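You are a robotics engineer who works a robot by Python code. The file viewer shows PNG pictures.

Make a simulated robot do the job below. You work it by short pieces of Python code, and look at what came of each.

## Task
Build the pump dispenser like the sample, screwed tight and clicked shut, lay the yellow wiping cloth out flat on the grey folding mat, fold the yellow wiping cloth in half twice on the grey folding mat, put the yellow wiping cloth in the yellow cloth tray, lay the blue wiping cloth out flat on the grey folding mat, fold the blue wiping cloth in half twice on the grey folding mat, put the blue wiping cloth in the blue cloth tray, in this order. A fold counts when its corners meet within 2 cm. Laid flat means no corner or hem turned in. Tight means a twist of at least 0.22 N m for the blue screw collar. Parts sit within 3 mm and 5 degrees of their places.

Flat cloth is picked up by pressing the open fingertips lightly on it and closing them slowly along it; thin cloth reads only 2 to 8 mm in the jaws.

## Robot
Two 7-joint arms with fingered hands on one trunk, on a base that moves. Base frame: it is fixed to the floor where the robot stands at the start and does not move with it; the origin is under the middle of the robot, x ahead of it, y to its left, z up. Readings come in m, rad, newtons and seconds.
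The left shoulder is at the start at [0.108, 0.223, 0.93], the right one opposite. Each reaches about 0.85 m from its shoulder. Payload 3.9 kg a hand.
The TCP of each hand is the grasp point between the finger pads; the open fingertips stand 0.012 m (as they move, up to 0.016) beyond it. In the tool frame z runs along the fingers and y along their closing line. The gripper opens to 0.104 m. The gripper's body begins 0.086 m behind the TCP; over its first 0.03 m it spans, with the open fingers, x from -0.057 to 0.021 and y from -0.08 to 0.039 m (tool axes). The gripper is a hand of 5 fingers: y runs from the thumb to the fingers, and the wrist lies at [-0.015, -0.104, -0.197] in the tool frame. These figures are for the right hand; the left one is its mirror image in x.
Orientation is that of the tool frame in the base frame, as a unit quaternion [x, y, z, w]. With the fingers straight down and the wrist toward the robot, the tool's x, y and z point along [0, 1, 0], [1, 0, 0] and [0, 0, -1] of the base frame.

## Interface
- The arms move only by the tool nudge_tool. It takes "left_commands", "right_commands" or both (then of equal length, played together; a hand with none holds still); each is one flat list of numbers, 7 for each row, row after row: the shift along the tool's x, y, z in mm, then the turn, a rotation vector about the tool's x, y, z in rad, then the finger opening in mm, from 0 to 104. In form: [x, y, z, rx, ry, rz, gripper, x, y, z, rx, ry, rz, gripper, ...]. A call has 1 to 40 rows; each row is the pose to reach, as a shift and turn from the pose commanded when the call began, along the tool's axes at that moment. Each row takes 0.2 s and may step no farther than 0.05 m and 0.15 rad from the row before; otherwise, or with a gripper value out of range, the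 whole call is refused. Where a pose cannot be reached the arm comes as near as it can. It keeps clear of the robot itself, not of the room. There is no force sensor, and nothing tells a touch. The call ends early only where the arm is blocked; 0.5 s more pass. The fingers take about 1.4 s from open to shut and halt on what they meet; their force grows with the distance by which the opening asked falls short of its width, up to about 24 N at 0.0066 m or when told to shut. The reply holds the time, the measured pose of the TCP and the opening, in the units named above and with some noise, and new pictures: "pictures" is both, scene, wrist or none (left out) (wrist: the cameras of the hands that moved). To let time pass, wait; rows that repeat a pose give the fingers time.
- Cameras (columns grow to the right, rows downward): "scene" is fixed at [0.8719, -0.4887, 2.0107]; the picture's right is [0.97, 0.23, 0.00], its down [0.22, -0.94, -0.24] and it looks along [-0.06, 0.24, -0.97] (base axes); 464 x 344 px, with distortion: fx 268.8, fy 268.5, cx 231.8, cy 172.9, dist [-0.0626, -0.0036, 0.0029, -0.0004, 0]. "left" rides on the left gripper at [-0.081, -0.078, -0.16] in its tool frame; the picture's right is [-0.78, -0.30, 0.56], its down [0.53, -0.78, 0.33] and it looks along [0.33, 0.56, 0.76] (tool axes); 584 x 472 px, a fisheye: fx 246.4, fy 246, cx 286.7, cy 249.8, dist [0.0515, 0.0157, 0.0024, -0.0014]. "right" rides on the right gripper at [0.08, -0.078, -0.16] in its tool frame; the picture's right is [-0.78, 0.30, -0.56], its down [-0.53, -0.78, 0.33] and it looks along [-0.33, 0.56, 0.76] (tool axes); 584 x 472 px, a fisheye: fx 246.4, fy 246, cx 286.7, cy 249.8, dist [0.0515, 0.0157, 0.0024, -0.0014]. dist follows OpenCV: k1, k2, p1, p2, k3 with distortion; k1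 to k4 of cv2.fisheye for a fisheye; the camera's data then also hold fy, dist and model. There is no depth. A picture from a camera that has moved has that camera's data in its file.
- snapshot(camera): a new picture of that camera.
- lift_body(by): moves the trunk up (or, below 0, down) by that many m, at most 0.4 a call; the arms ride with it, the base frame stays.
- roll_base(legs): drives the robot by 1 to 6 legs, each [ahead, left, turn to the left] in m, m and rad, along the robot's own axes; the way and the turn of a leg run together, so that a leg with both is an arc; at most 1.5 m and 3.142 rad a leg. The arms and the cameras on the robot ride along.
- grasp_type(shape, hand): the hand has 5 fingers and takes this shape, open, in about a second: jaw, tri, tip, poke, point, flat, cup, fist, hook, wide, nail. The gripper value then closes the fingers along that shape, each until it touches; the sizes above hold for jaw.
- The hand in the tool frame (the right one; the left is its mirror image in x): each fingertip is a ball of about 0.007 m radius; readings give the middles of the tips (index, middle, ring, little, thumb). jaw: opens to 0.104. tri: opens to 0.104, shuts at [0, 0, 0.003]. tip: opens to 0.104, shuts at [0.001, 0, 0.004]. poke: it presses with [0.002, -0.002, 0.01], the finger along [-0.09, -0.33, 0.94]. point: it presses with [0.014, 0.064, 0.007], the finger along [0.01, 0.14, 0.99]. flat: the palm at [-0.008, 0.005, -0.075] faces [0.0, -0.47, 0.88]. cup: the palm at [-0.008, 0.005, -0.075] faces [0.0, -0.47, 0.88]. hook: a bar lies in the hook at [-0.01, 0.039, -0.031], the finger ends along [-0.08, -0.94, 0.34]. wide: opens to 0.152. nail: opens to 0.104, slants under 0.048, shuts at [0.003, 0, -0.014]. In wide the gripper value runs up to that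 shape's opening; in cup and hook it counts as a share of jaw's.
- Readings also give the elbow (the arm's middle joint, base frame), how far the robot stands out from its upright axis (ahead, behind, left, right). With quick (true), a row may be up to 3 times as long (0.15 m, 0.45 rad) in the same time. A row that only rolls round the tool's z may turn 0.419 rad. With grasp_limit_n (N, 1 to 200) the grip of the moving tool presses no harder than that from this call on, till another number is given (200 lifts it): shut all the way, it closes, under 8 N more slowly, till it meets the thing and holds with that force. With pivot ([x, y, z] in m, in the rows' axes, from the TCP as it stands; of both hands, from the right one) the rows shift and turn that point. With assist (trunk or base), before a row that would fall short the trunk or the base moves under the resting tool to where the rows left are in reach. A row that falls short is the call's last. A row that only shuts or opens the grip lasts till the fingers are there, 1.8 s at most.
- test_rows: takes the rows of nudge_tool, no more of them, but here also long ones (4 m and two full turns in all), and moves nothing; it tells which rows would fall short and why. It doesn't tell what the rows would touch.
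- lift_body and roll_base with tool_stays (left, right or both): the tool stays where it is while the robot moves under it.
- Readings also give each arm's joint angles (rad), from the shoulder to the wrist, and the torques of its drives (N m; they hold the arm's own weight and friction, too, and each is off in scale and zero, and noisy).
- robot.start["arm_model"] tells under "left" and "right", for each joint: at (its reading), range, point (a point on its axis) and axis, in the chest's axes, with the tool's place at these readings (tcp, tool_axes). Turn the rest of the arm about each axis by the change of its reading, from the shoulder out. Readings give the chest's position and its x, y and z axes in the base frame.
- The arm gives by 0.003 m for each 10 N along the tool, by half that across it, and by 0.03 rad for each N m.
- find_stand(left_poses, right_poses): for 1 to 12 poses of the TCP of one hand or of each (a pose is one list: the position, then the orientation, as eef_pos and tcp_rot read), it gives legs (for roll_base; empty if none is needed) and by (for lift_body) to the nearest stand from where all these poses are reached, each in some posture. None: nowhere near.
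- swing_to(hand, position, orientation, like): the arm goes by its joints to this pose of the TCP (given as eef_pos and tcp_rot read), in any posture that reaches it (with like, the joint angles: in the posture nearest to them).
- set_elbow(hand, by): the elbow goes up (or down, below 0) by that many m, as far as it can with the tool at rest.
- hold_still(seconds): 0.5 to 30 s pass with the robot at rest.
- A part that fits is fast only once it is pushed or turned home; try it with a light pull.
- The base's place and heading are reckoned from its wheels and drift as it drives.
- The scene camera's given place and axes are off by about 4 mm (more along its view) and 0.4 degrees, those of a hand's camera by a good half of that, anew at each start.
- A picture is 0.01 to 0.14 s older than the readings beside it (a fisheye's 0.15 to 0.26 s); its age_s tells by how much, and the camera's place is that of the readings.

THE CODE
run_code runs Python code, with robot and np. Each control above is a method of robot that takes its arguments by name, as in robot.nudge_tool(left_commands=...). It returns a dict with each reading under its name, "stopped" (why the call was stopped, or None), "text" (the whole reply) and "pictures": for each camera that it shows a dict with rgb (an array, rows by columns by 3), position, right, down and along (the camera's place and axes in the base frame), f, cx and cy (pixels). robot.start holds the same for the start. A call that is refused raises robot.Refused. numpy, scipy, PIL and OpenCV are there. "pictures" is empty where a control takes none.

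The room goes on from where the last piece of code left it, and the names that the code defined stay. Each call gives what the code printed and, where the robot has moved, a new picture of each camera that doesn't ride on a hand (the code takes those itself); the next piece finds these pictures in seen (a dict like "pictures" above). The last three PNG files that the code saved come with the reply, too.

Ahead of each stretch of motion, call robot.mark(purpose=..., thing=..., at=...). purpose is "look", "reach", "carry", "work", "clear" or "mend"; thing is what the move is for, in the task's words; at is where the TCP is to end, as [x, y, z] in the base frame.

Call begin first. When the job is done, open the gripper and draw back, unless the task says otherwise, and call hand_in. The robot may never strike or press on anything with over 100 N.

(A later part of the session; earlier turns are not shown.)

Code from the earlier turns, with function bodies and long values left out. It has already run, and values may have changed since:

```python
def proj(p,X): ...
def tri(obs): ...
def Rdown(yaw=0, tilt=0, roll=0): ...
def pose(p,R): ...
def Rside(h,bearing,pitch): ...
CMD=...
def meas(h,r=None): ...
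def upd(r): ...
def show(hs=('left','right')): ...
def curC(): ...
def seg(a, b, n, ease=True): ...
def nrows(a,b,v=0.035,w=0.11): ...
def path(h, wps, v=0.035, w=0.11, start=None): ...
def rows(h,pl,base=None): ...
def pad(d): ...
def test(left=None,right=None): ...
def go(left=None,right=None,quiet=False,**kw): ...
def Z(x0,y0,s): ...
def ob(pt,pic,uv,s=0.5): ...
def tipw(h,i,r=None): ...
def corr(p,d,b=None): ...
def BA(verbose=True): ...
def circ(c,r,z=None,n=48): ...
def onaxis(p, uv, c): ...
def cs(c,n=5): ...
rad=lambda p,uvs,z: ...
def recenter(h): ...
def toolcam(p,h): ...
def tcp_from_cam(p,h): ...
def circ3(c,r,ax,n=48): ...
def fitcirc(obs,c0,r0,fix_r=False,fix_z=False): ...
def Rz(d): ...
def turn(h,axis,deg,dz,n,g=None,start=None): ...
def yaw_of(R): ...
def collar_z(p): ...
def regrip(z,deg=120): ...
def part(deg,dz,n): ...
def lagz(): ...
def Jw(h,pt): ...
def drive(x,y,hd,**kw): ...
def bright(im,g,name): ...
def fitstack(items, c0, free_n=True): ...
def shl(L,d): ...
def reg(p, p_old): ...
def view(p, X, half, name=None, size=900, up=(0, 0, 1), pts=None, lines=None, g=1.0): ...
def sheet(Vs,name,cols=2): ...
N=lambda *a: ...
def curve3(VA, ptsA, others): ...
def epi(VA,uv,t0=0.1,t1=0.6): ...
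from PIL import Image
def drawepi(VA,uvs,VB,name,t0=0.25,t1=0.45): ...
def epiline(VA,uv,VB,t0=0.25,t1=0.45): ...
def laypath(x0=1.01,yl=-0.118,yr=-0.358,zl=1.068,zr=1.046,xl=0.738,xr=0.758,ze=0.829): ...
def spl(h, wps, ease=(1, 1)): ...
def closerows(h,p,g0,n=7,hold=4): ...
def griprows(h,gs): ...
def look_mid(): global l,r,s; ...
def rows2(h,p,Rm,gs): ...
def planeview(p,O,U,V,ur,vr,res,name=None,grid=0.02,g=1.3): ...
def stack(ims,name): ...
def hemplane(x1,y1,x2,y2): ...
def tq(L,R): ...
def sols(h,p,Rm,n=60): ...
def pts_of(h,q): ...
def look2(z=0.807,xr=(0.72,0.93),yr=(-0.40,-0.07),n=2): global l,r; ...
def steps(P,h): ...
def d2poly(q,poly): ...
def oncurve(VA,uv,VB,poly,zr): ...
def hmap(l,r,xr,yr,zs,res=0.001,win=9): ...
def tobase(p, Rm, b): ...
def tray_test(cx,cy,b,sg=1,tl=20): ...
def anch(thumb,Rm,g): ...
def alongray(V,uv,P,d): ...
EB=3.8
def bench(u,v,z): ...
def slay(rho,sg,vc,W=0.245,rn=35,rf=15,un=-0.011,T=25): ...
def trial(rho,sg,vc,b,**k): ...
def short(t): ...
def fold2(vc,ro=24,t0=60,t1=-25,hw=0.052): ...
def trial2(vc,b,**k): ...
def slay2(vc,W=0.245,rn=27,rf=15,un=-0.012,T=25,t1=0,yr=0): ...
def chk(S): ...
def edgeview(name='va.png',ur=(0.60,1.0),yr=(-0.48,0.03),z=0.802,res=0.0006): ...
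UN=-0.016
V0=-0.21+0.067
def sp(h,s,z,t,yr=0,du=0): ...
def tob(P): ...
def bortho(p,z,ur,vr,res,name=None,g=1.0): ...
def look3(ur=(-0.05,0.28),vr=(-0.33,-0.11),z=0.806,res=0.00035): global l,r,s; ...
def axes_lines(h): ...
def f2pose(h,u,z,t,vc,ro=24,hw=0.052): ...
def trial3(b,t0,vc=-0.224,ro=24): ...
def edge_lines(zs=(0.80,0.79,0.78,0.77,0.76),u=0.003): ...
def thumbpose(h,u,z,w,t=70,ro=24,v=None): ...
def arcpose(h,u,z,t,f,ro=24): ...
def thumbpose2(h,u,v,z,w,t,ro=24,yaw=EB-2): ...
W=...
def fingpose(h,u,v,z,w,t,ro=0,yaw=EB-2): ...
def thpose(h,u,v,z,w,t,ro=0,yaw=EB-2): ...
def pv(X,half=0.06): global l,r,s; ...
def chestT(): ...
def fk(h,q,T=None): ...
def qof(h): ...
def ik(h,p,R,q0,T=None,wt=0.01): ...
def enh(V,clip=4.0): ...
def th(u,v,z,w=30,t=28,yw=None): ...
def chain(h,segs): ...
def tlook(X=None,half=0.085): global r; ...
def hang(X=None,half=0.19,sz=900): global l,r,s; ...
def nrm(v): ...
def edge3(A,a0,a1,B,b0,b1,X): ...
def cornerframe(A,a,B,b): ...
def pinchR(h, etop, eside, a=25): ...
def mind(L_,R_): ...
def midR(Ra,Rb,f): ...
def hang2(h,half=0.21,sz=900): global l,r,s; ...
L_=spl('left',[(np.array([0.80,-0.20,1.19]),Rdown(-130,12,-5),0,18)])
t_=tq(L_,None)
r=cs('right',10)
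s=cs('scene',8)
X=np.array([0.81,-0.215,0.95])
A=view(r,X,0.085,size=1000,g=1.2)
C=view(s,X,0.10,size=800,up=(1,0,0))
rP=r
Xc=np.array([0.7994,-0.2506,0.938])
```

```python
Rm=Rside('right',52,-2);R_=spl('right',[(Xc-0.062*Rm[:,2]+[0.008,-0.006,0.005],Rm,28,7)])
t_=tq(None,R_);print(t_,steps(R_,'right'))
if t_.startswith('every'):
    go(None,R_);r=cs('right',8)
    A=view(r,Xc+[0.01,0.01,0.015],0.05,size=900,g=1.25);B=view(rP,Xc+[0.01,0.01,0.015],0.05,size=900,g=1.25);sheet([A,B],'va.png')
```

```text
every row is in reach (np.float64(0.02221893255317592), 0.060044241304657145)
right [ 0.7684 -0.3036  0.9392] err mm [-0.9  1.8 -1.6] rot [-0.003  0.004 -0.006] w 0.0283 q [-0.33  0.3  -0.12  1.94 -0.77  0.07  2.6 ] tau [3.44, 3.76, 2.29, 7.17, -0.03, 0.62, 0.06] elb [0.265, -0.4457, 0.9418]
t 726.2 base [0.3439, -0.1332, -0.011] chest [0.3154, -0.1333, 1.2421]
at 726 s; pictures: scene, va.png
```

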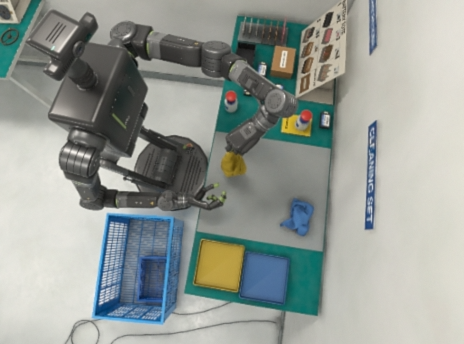

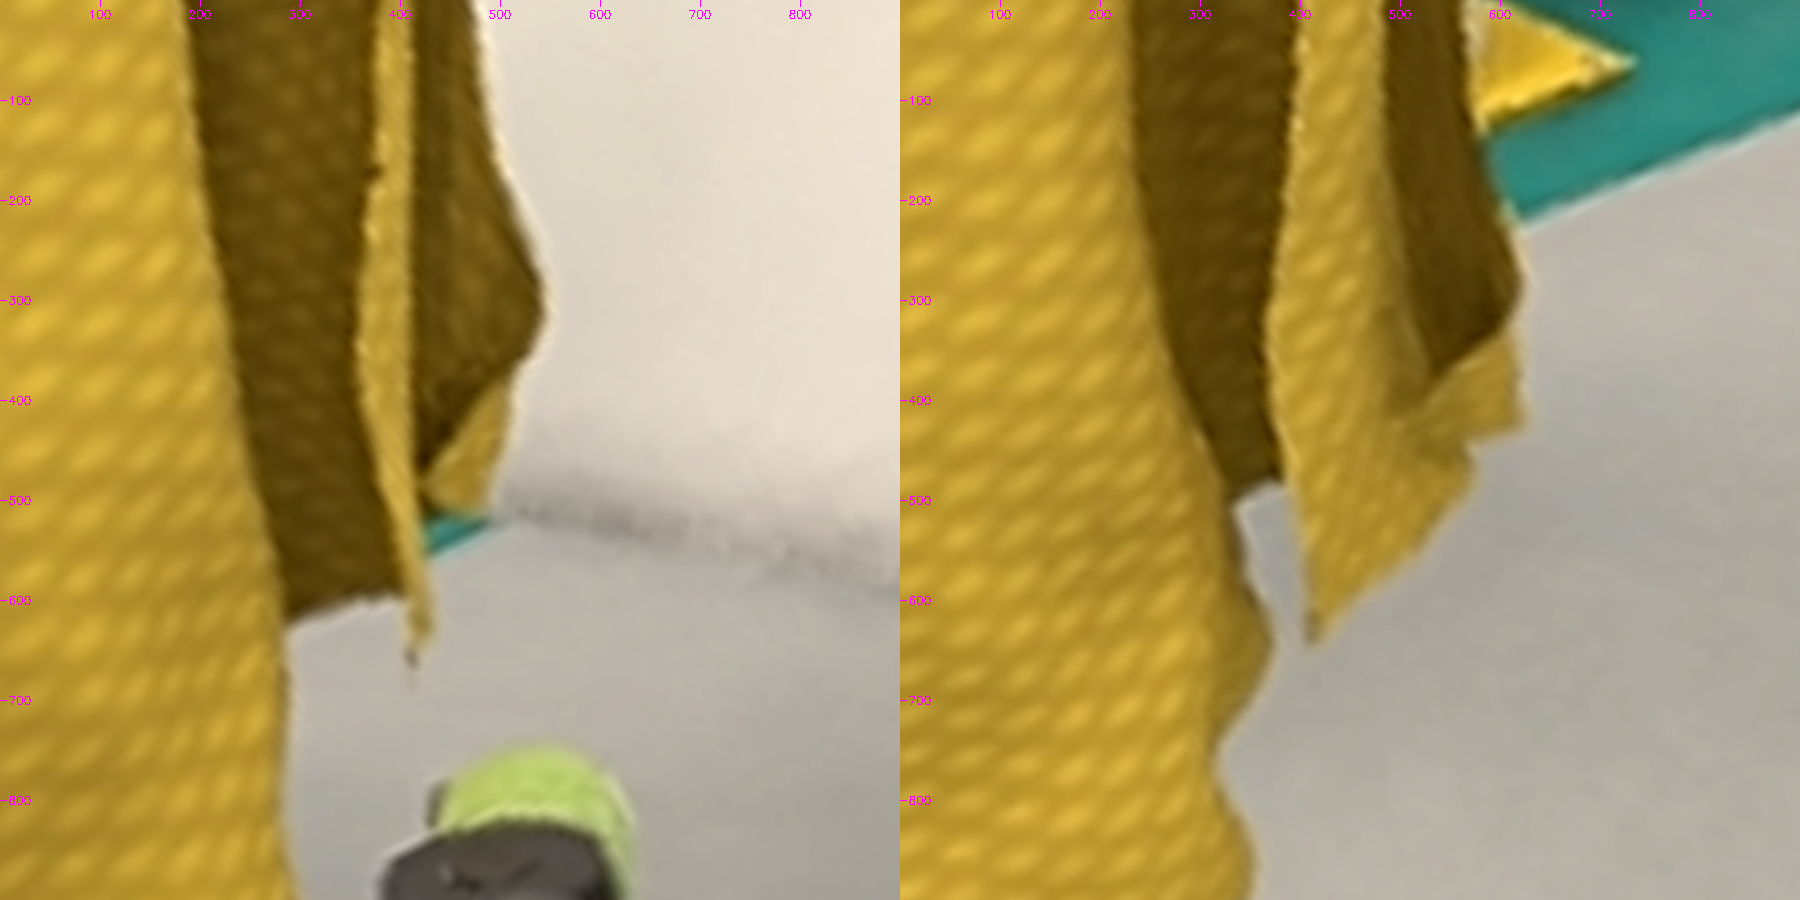

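```python
X,e1,e2=cornerframe(A,[(413,682),(362,340),(428,560)],B,[(410,648),(367,330),(530,535)])
print(np.linalg.norm(X-meas('left')[0]))
for nm,a,b in (('e2 mid',(432,630),(520,550)),('pt',(485,515),(625,428)),('pt2',(548,305),(625,285)),('e1 kink',(358,340),(367,330))):
    Y=tri([(A,a),(B,b)]);print(nm,Y[0].round(4),np.round(Y[1],1).tolist(),np.linalg.norm(Y[0]-meas('left')[0]))
print(r['position'])
```

```text
tip [ 0.805  -0.2387  0.9266] [[0.8, 0.7], [-0.6, -0.8]] e1 [-0.03  0.15  0.99] e2 [ 0.78  0.56 -0.28] angle 102.0 n [-0.61  0.78 -0.14]
0.26763596108063864
e2 mid [ 0.8317 -0.223   0.9218] [[5.6, 4.9], [-4.8, -5.7]] 0.2724658485773192
pt [ 0.8511 -0.2184  0.9312] [[9.1, 7.7], [-8.1, -9.3]] 0.26588843400538925
pt2 [ 0.8359 -0.2369  0.9645] [[4.2, 3.7], [-3.8, -4.4]] 0.23291114049932007
e1 kink [ 0.805  -0.2311  0.9652] [[-1.1, -1.0], [1.0, 1.1]] 0.22832425691638056
[ 0.6047 -0.3848  1.0161]
at 726 s; pictures: none, as the robot has not moved
```

```python
RR=Rside('right',35,-18);e2h=nrm([0.84,0.54,-0.1])
PR=X+0.0115*e1+0.0115*e2h-0.0035*RR[:,2]+[0.0008,-0.0015,0.0015]
zh=nrm([RR[0,2],RR[1,2],0])
R_=spl('right',[(PR-0.04*zh+0.007*RR[:,1],RR,22,5),(PR+0.006*RR[:,1],RR,20,4)])
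t_=tq(None,R_);print(t_,steps(R_,'right'))
if t_.startswith('every'):
    go(None,R_);r=cs('right',6);s=cs('scene',5)
    A=view(r,X+[0.01,0.01,0.015],0.04,size=800,g=1.25);C=view(s,X,0.08,size=800,up=(1,0,0));sheet([A,C],'va.png')
```

```text
every row is in reach (np.float64(0.012232015307026852), 0.08134932541466364)
right [ 0.8156 -0.2391  0.9365] err mm [-0.2  0.  -0.7] rot [-0.005  0.001 -0.002] w 0.0201 q [-0.13  0.04 -0.36  1.6   0.84  0.55  0.88] tau [5.18, -0.37, 0.96, 7.31, -0.4, 0.78, 0.02] elb [0.3257, -0.3615, 0.9154]
t 731.1 base [0.3439, -0.1332, -0.011] chest [0.3166, -0.1325, 1.2431]
at 731 s; pictures: scene, va.png
```

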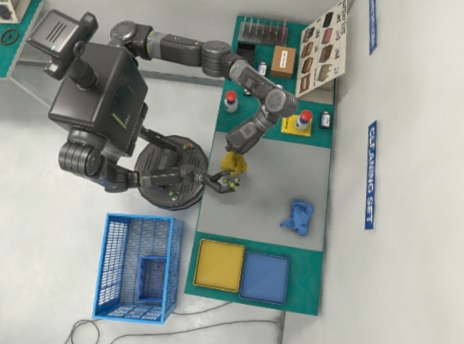

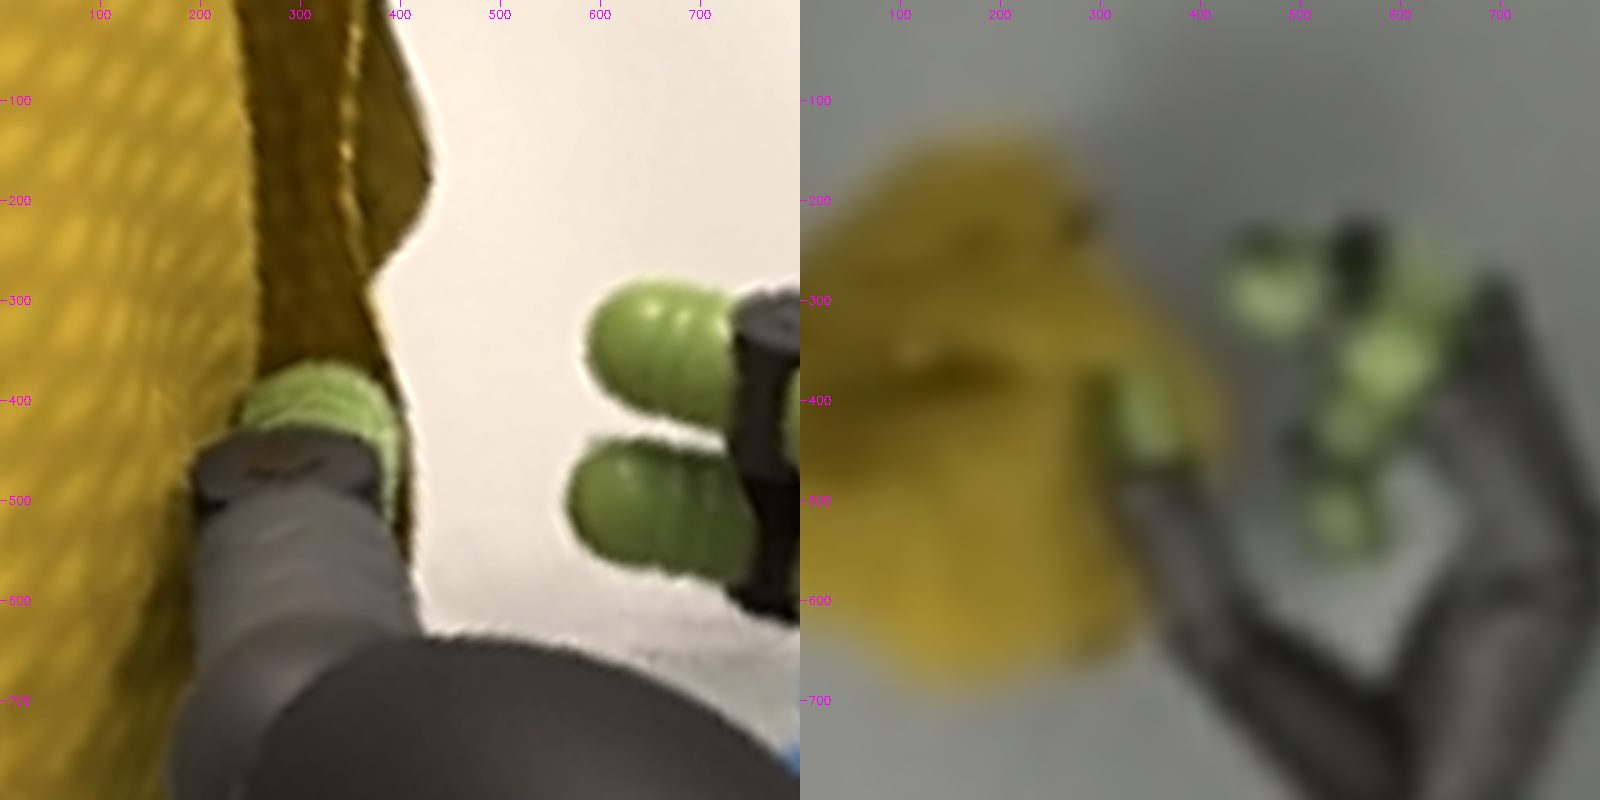

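```python
print(proj(A,[[0.805,-0.2311,0.9652],[0.8359,-0.2369,0.9645],X,[0.8511,-0.2184,0.9312]]))
R_=chain('right',[[(PR+0.002*RR[:,1]+0.002*zh,RR,0,3),(None,None,0,2)]])
go(None,R_,grasp_limit_n=9)
r=cs('right',6)
A=view(r,X+[0.01,0.01,0.015],0.04,size=800,g=1.25,name='va.png')
```

```text
[[398.9855 161.9554]
 [520.429  168.531 ]
 [476.9163 572.2656]
 [389.0657 448.7231]]
right [ 0.8154 -0.2328  0.9344] err mm [ 0.3  1.9 -2.8] rot [-0.005  0.001 -0.002] w 0.0 q [-0.13  0.03 -0.37  1.6   0.83  0.56  0.88] tau [5.22, -0.74, 0.43, 7.01, -0.47, 0.77, 0.01] elb [0.3252, -0.3592, 0.919]
t 733.4 base [0.3439, -0.1332, -0.011] chest [0.3166, -0.1325, 1.2431]
at 734 s; pictures: scene, va.png
```

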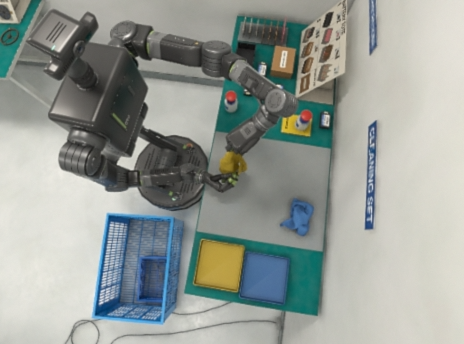

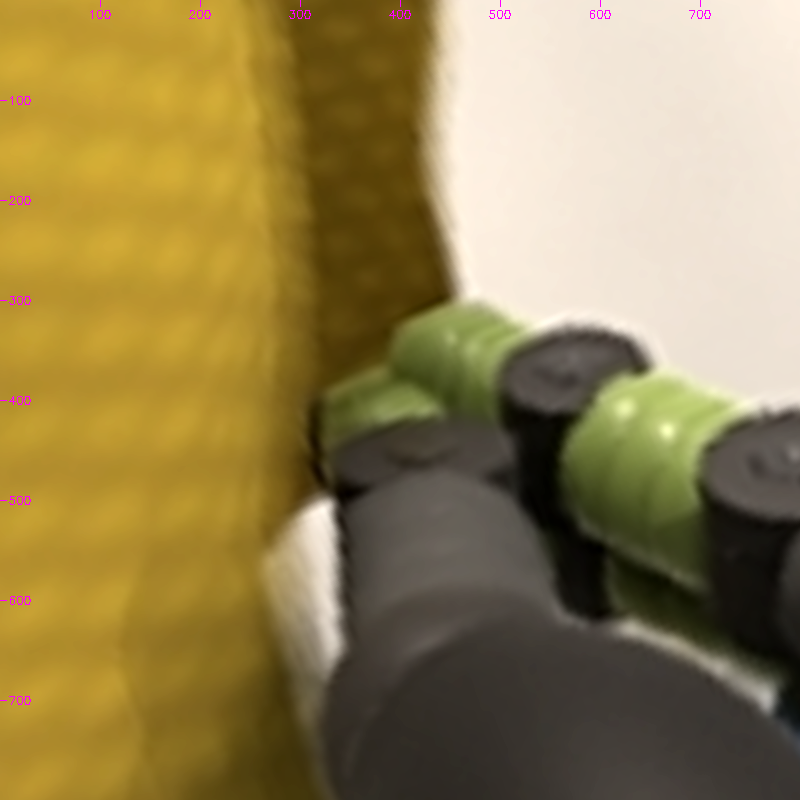

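```python
Rm=Rside('right',50,-12)
R_=spl('right',[(PR+[-0.018,-0.03,0.008],Rm,0,4)])
go(None,R_);upd(robot.hold_still(seconds=0.8));r=cs('right',6);s=cs('scene',5)
A=view(r,X+[0.0,0.0,0.015],0.06,size=900,g=1.25);C=view(s,X,0.08,size=900,up=(1,0,0));sheet([A,C],'va.png')
```

```text
right [ 0.7937 -0.2638  0.9428] err mm [-0.6  0.4 -2.4] rot [-0.003  0.    -0.007] w 0.0 q [-0.18  0.34 -0.38  1.78  0.9   0.32  1.02] tau [5.49, 3.12, 2.48, 6.58, -0.31, 1.05, 0.04] elb [0.3135, -0.4574, 0.9306]
t 735.6 base [0.3439, -0.1332, -0.011] chest [0.3165, -0.133, 1.2431]
at 737 s; pictures: scene, va.png
```

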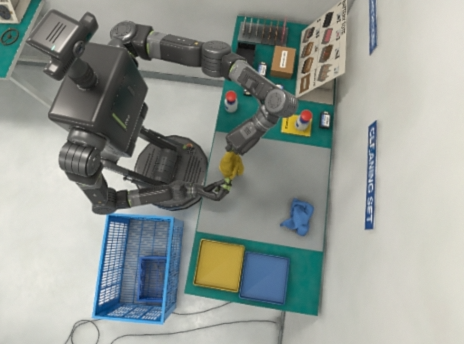

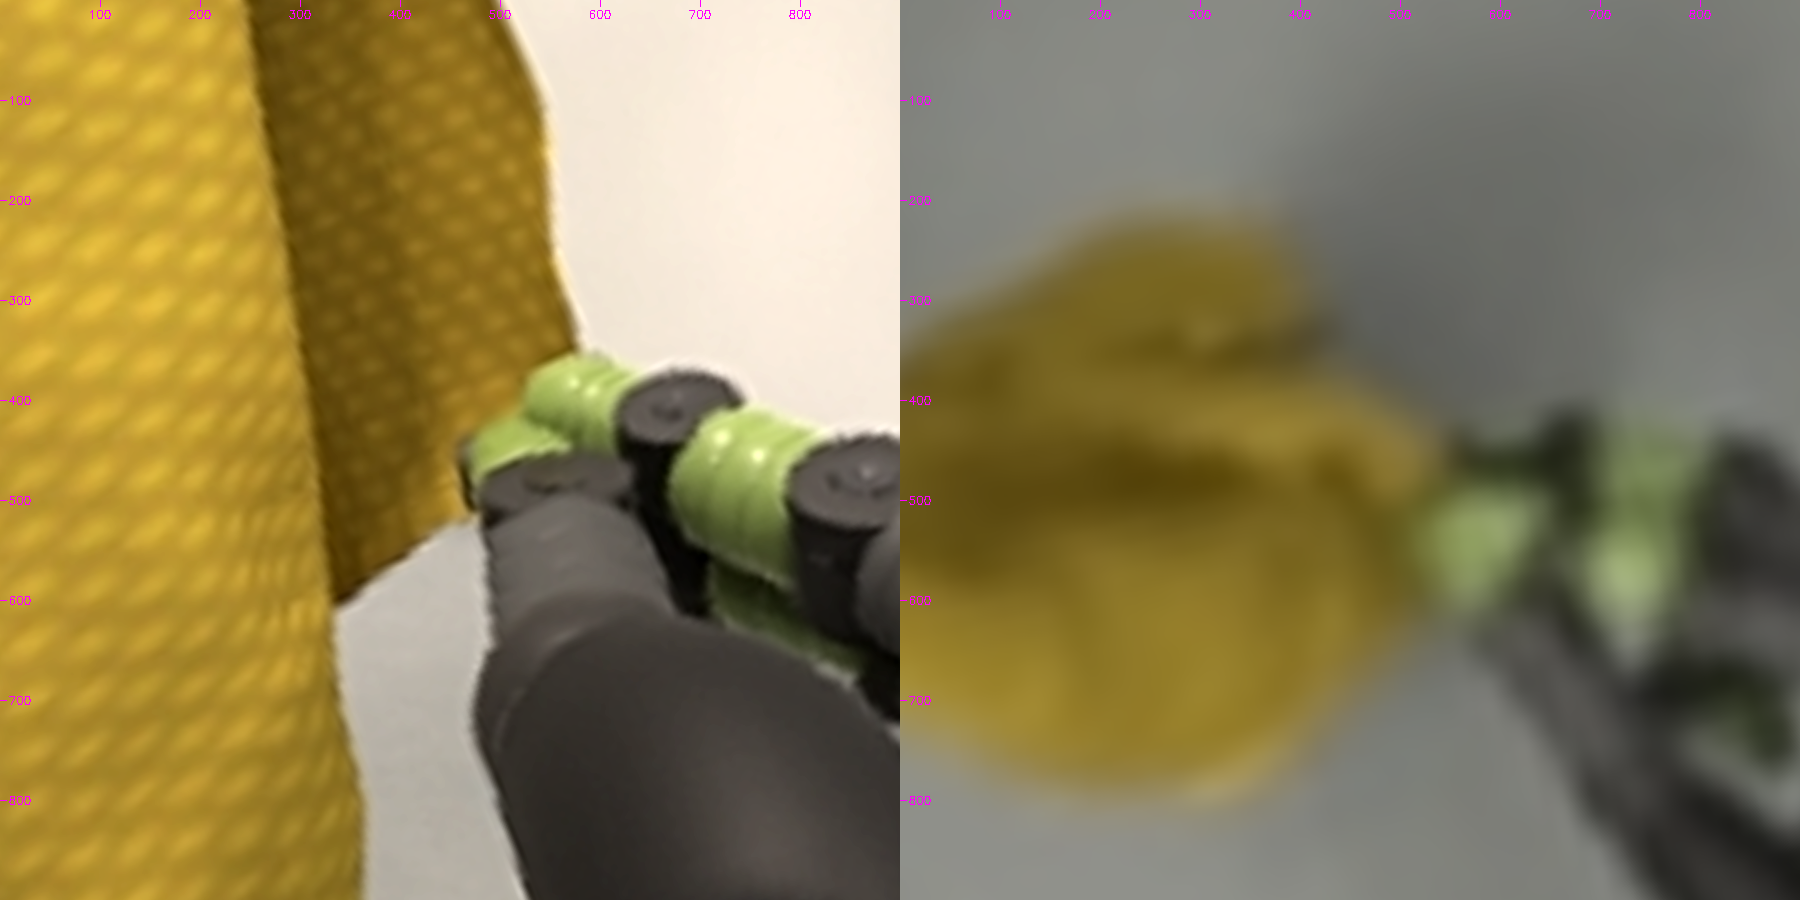

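```python
R_=spl('right',[(CMD['right'][0]+[-0.004,-0.012,0.0],None,0,2),(None,None,26,3)])
go(None,R_);upd(robot.hold_still(seconds=1.0));r=cs('right',6);s=cs('scene',8)
A=view(r,X+[0.0,0.0,0.015],0.06,size=900,g=1.25);C=view(s,X,0.08,size=900,up=(1,0,0));sheet([A,C],'va.png')
```

```text
right [ 0.7902 -0.2756  0.945 ] err mm [-0.1  0.6 -0.2] rot [-0.001 -0.002 -0.006] w 0.0257 q [-0.19  0.37 -0.37  1.79  0.91  0.33  1.05] tau [4.77, 3.33, 3.02, 6.7, -0.23, 0.98, -0.01] elb [0.3113, -0.4684, 0.9363]
t 738.9 base [0.3439, -0.1332, -0.011] chest [0.3149, -0.1327, 1.2427]
at 742 s; pictures: scene, va.png
```

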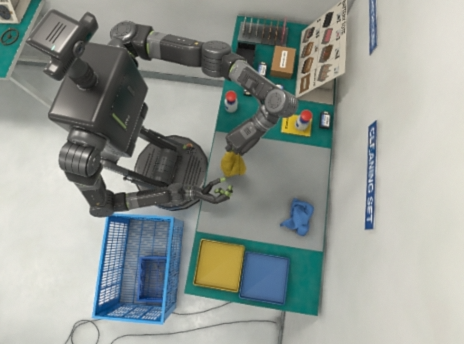

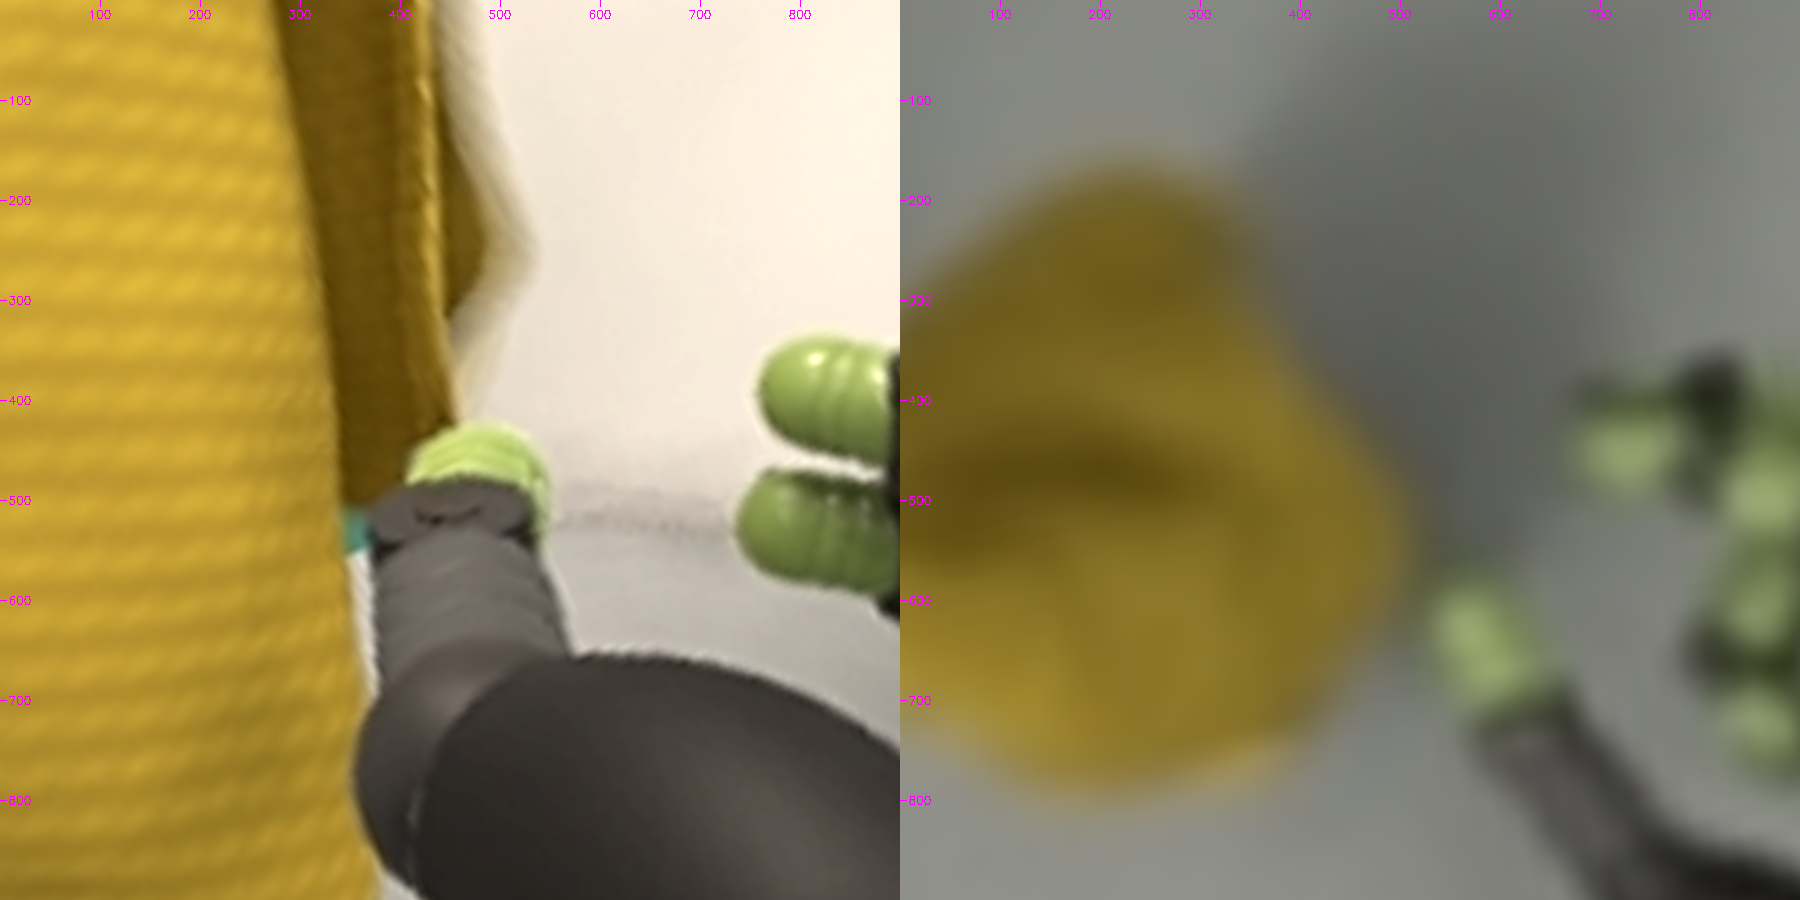

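```python
RR=Rside('right',64,-15);zh=nrm([RR[0,2],RR[1,2],0])
R_=spl('right',[(X+[0.008,0,0.004]-0.04*zh+0.012*RR[:,1],RR,26,4)])
t_=tq(None,R_);print(t_);go(None,R_);upd(robot.hold_still(seconds=1.0));r=cs('right',6)
A=view(r,X+[0.005,0.005,0.015],0.05,size=900,g=1.25,pts=np.array([X,[0.805,-0.2311,0.9652],[0.8359,-0.2369,0.9645],[0.8511,-0.2184,0.9312]]),name='va.png');print(r['position'])
```

```text
every row is in reach
right [ 0.8053 -0.2801  0.9287] err mm [-0.9 -0.2 -1.9] rot [ 0.006  0.003 -0.004] w 0.0261 q [ 0.08  0.65 -0.7   1.59  0.81  0.55  1.5 ] tau [7.52, 5.4, 4.98, 5.57, -0.16, 1.14, -0.01] elb [0.3888, -0.5428, 0.9761]
t 745.5 base [0.3439, -0.1332, -0.011] chest [0.3153, -0.1332, 1.2427]
[ 0.6559 -0.404   0.9658]
at 747 s; pictures: scene, va.png
```

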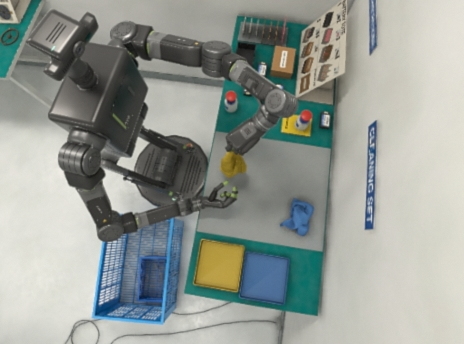

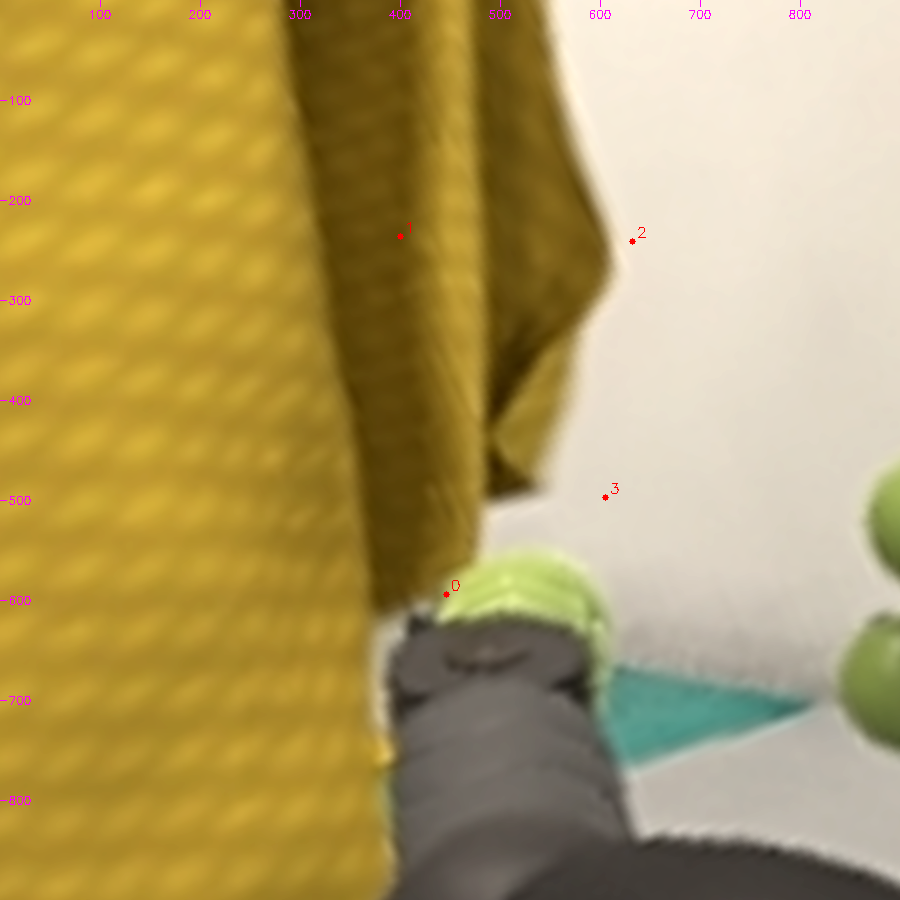

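```python
def thw(h,T,Rm,w): return np.array(T,float)-Rm@[0,-(w/2000+0.007),0.003],Rm,w
o=np.array([0.0007,-0.0003,0.002])
R_=chain('right',[[(*thw('right',o+[0.790,-0.2495,0.935],RR,22),2),(*thw('right',o+[0.8125,-0.2255,0.9365],RR,20),5)]])
print(tq(None,R_));go(None,R_);r=cs('right',4)
A=view(r,X+[0.005,0.005,0.015],0.05,size=900,g=1.25,pts=np.array([X,[0.805,-0.2311,0.9652],[0.8359,-0.2369,0.9645],[0.8511,-0.2184,0.9312]]));s=cs('scene',5);C=view(s,X,0.06,size=900,up=(1,0,0),pts=np.array([X,[0.805,-0.2311,0.9652],[0.8359,-0.2369,0.9645]]));sheet([A,C],'va.png');print(tipw('right',4))
```

```text
every row is in reach
right [ 0.8266 -0.2352  0.9366] err mm [-0.6  0.7 -1.1] rot [ 0.006  0.003 -0.004] w 0.0214 q [ 0.13  0.52 -0.7   1.57  0.82  0.46  1.41] tau [9.09, 3.69, 4.57, 5.8, -0.14, 1.11, 0.06] elb [0.3997, -0.5086, 0.957]
t 750.2 base [0.3439, -0.1332, -0.011] chest [0.3165, -0.1329, 1.2431]
[ 0.811  -0.2244  0.9379]
at 751 s; pictures: scene, va.png
```

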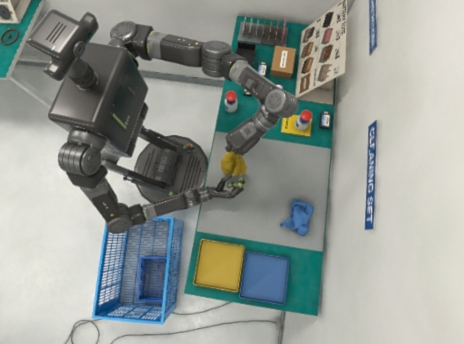

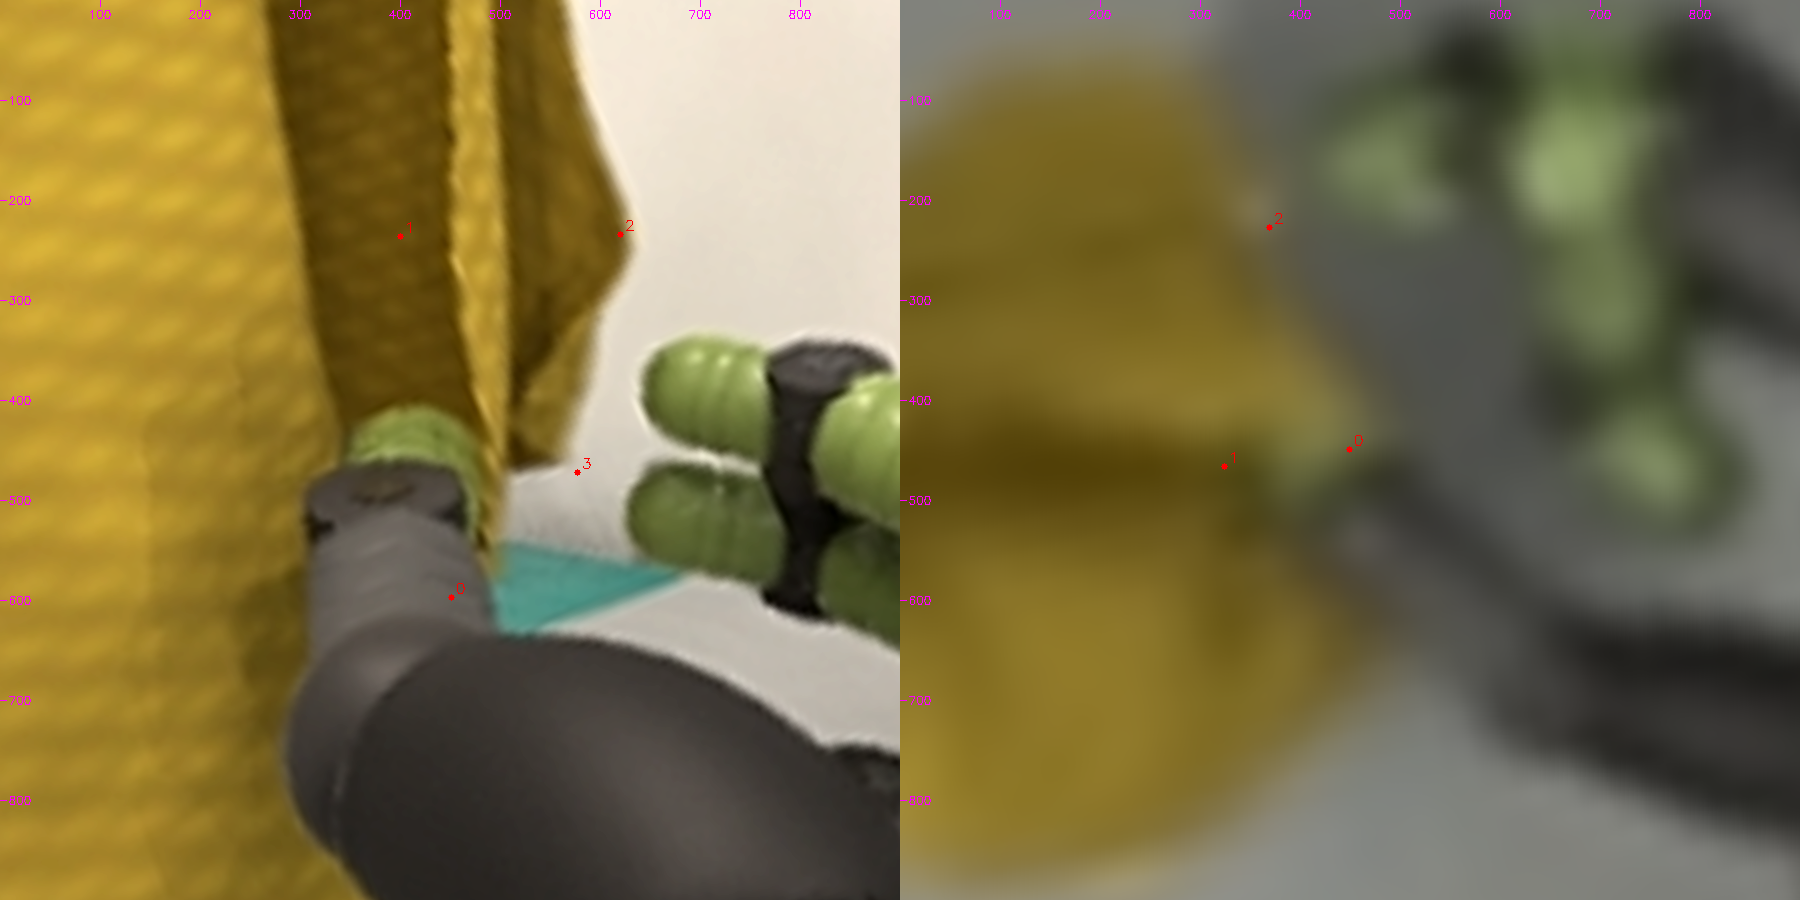

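```python
T=o+[0.816,-0.2225,0.9365]
R_=chain('right',[[(*thw('right',T,RR,16),2),(*thw('right',T+[0.001,-0.0005,0],RR,0),3),(None,None,0,2)]])
go(None,R_,grasp_limit_n=9)
R_=spl('right',[(CMD['right'][0]+[-0.012,-0.05,0.02],None,0,4)]);go(None,R_)
r=cs('right',4);l=cs('left',4)
Xr=meas('right')[0];A=view(r,Xr+[0,0.005,0.008],0.04,size=900,g=1.25);B=view(l,Xr,0.06,size=900,g=1.2,up=(1,0,0));sheet([A,B],'va.png')
```

```text
right [ 0.8224 -0.2278  0.9362] err mm [-0.3  1.2 -1.5] rot [ 0.006  0.003 -0.004] w 0.0 q [ 0.12  0.51 -0.69  1.58  0.82  0.45  1.39] tau [8.47, 4.25, 4.29, 6.27, -0.15, 1.17, 0.01] elb [0.3981, -0.5031, 0.9531]
t 752.9 base [0.3439, -0.1332, -0.011] chest [0.3164, -0.1328, 1.2431]
right [ 0.8113 -0.2782  0.9566] err mm [ 0.6  0.8 -1.1] rot [ 0.006  0.003 -0.004] w 0.0 q [ 0.07  0.66 -0.64  1.68  0.85  0.45  1.45] tau [7.73, 6.06, 4.94, 5.63, -0.22, 1.27, 0.07] elb [0.3841, -0.5425, 0.9785]
t 754.3 base [0.3439, -0.1332, -0.011] chest [0.3163, -0.1332, 1.243]
at 755 s; pictures: scene, va.png
```

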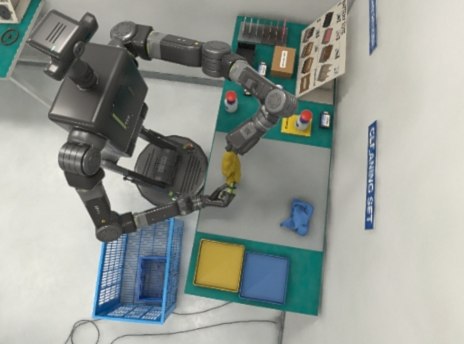

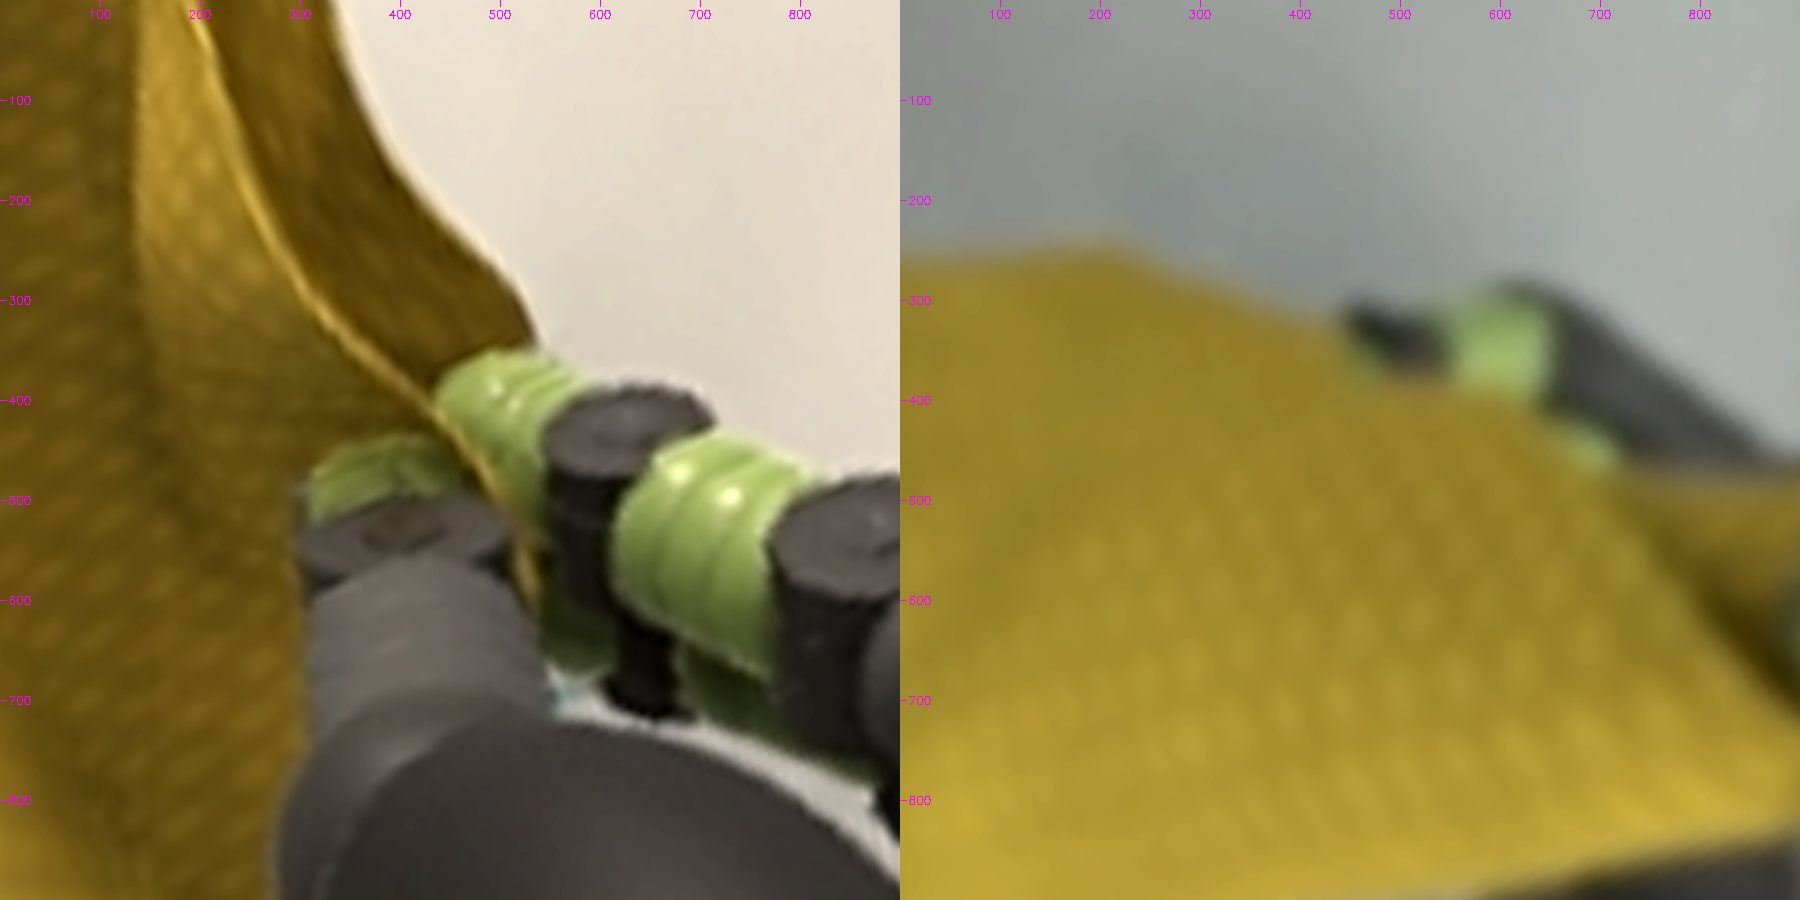

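```python
print(UN,W if np.isscalar(W) else 'W overwritten',V0)
```

```text
-0.016 W overwritten -0.143
at 755 s; pictures: none, as the robot has not moved
```

```python
W=0.243
l=cs('left',5);r=cs('right',5);s=cs('scene',6)
pl=meas('left')[0];A=view(l,pl-[0,0.02,0.08],0.10,size=620,g=1.2,up=(1,0,0));B=view(r,pl-[0,0.03,0.13],0.16,size=620,g=1.2);C=view(s,pl-[0,0.03,0.13],0.12,size=620,up=(1,0,0));sheet([A,B,C],'va.png',3)
```

```text
at 756 s; pictures: va.png
```

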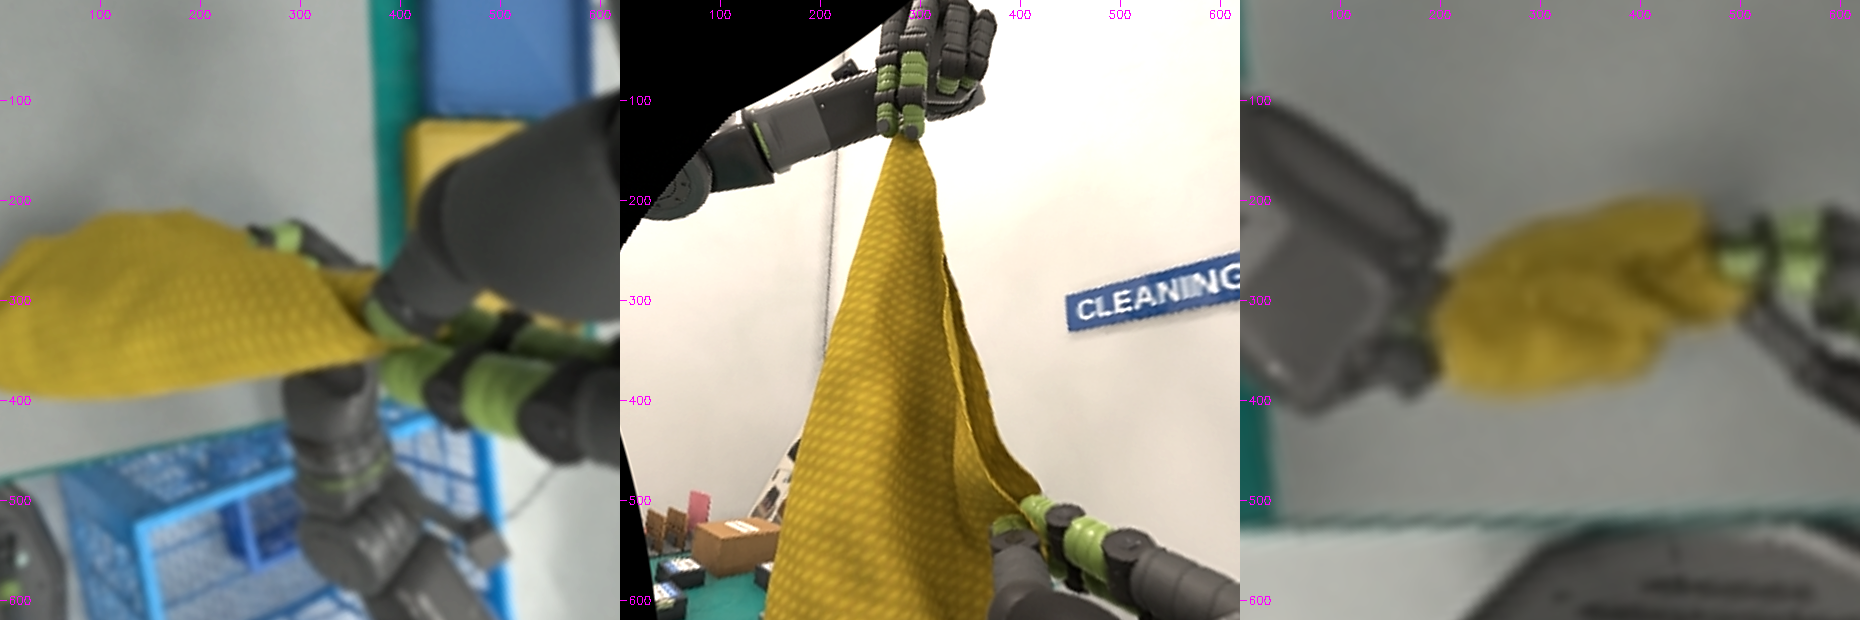

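```python
W=0.246
def sq(h,s,z,t,rl=40,rr=15,du=0,V=None):
    V=V0 if V is None else V
    if h=='left': return bench(UN+du,V-s,z+0.001),Rdown(EB-90,-t,rl)
    return bench(UN+W+du,V-s,z),Rdown(EB+90,t,rr)
KEY=((0.15,1.10,0,14),(0.08,1.032,4,3),(-0.033,0.922,10,5),(0.085,0.882,19,5),(0.12,0.828,27,4),(0.17,0.83,-5,4))
def trial4(b,rl,rr,V=None):
    out={h:spl(h,[(*tobase(*sq(h,s_,z,t,rl,rr,0,V),b),0,n) for s_,z,t,n in KEY]) for h in ('left','right')}
    return tq(out['left'],out['right'])
for b in ((0.344,-0.133,0),(0.33,-0.14,15),(0.31,-0.14,25),(0.36,-0.14,25),(0.30,-0.14,35)):
    for rl,rr in ((40,15),(30,5)): print(b,rl,rr,trial4(b,rl,rr)[:210])
```

```text
(0.344, -0.133, 0) 40 15 right hand would fall short: row 20, 21, 22, 23, 24, 25, 26, 27, 28, 29, 30, 31, 32, 33, 34, 35 (row 20: the arm is stretched; short by 0.025 m and 0.017 rad; the last pose is in reach with the trunk moved by -
(0.344, -0.133, 0) 30 5 right hand would fall short: row 28, 29, 30, 31, 32, 33, 34 (row 28: the arm is stretched; short by 0.01 m and 0.017 rad; another posture of the arm reaches the last pose; with assist the robot looks for a plac
(0.33, -0.14, 15) 40 15 right hand would fall short: row 29, 30, 31, 32, 33, 34 (row 29: joint 4 at its end (1 is at the shoulder); short by 0.017 m and 0.035 rad; another posture of the arm reaches the last pose; with assist the robo
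(0.33, -0.14, 15) 30 5 every row is in reach
(0.31, -0.14, 25) 40 15 left hand would fall short: row 31, 32 (row 31: the arm would meet the robot's body; short by 0.01 m and 0.035 rad; the last pose is in reach with the trunk moved by -0.15 m; with assist the robot looks for a p
(0.31, -0.14, 25) 30 5 left hand would fall short: row 31, 32 (row 31: the arm would meet the robot's body; short by 0.012 m and 0.035 rad; the last pose is in reach with the trunk moved by -0.15 m; with assist the robot looks for a 
(0.36, -0.14, 25) 40 15 left hand would fall short: row 31 (row 31: the arm would meet the robot's body; short by 0.005 m and 0.017 rad; the last pose is in reach with the trunk moved by -0.15 m; with assist the robot looks for a plac
(0.36, -0.14, 25) 30 5 left hand would fall short: row 31, 32 (row 31: the arm would meet the robot's body; short by 0.009 m and 0.017 rad; the last pose is in reach with the trunk moved by -0.15 m; with assist the robot looks for a 
(0.3, -0.14, 35) 40 15 left hand would fall short: row 29, 30, 31, 32, 33, 34, 35 (row 29: the arm would meet the robot's body; short by 0.02 m and 0.035 rad; no clear posture reaches the last pose from here; it does with the base 0.
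(0.3, -0.14, 35) 30 5 left hand would fall short: row 28, 29, 30, 31, 32, 33, 34, 35 (row 28: the arm would meet the robot's body; short by 0.018 m and 0.035 rad; no clear posture reaches the last pose from here; it does with the ba
at 756 s; pictures: scene
```

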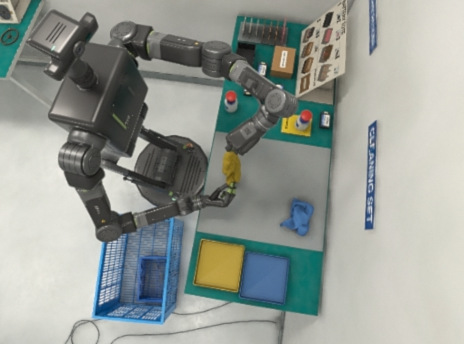

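```python
for b in ((0.36,-0.14,12),(0.37,-0.14,16),(0.39,-0.14,12),(0.39,-0.14,6),(0.41,-0.14,0),(0.39,-0.14,0)):
    for rl,rr in ((40,15),(45,20)): print(b,rl,rr,trial4(b,rl,rr)[:150])
```

```text
(0.36, -0.14, 12) 40 15 right hand would fall short: row 30, 31, 32 (row 30: the arm is stretched; short by 0.006 m and 0.017 rad; another posture of the arm reaches the last
(0.36, -0.14, 12) 45 20 right hand would fall short: row 29, 30, 31, 32, 33 (row 29: the arm is stretched; short by 0.016 m and 0.035 rad; another posture of the arm reaches 
(0.37, -0.14, 16) 40 15 every row is in reach
(0.37, -0.14, 16) 45 20 right hand would fall short: row 31 (row 31: the arm is stretched; short by 0.009 m and 0.035 rad; another posture of the arm reaches the last pose; w
(0.39, -0.14, 12) 40 15 every row is in reach
(0.39, -0.14, 12) 45 20 every row is in reach
(0.39, -0.14, 6) 40 15 right hand would fall short: row 31 (row 31: the arm is stretched; short by 0.007 m and 0.017 rad; another posture of the arm reaches the last pose; w
(0.39, -0.14, 6) 45 20 right hand would fall short: row 29, 30, 31, 32, 33 (row 29: the arm is stretched; short by 0.005 m and 0.0 rad; another posture of the arm reaches th
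(0.41, -0.14, 0) 40 15 left hand would fall short: row 19, 20, 21, 22, 23 (row 19: joint 4 at its end (1 is at the shoulder); short by 0.031 m and 0.017 rad; another posture
(0.41, -0.14, 0) 45 20 left hand would fall short: row 19, 20, 21, 22, 23 (row 19: joint 4 at its end (1 is at the shoulder); short by 0.04 m and 0.017 rad; another posture 
(0.39, -0.14, 0) 40 15 left hand would fall short: row 20, 21, 22 (row 20: joint 4 at its end (1 is at the shoulder); short by 0.035 m and 0.017 rad; another posture of the 
(0.39, -0.14, 0) 45 20 left hand would fall short: row 19, 20, 21, 22 (row 19: joint 4 at its end (1 is at the shoulder); short by 0.011 m and 0.0 rad; another posture of th
at 756 s; pictures: scene
```

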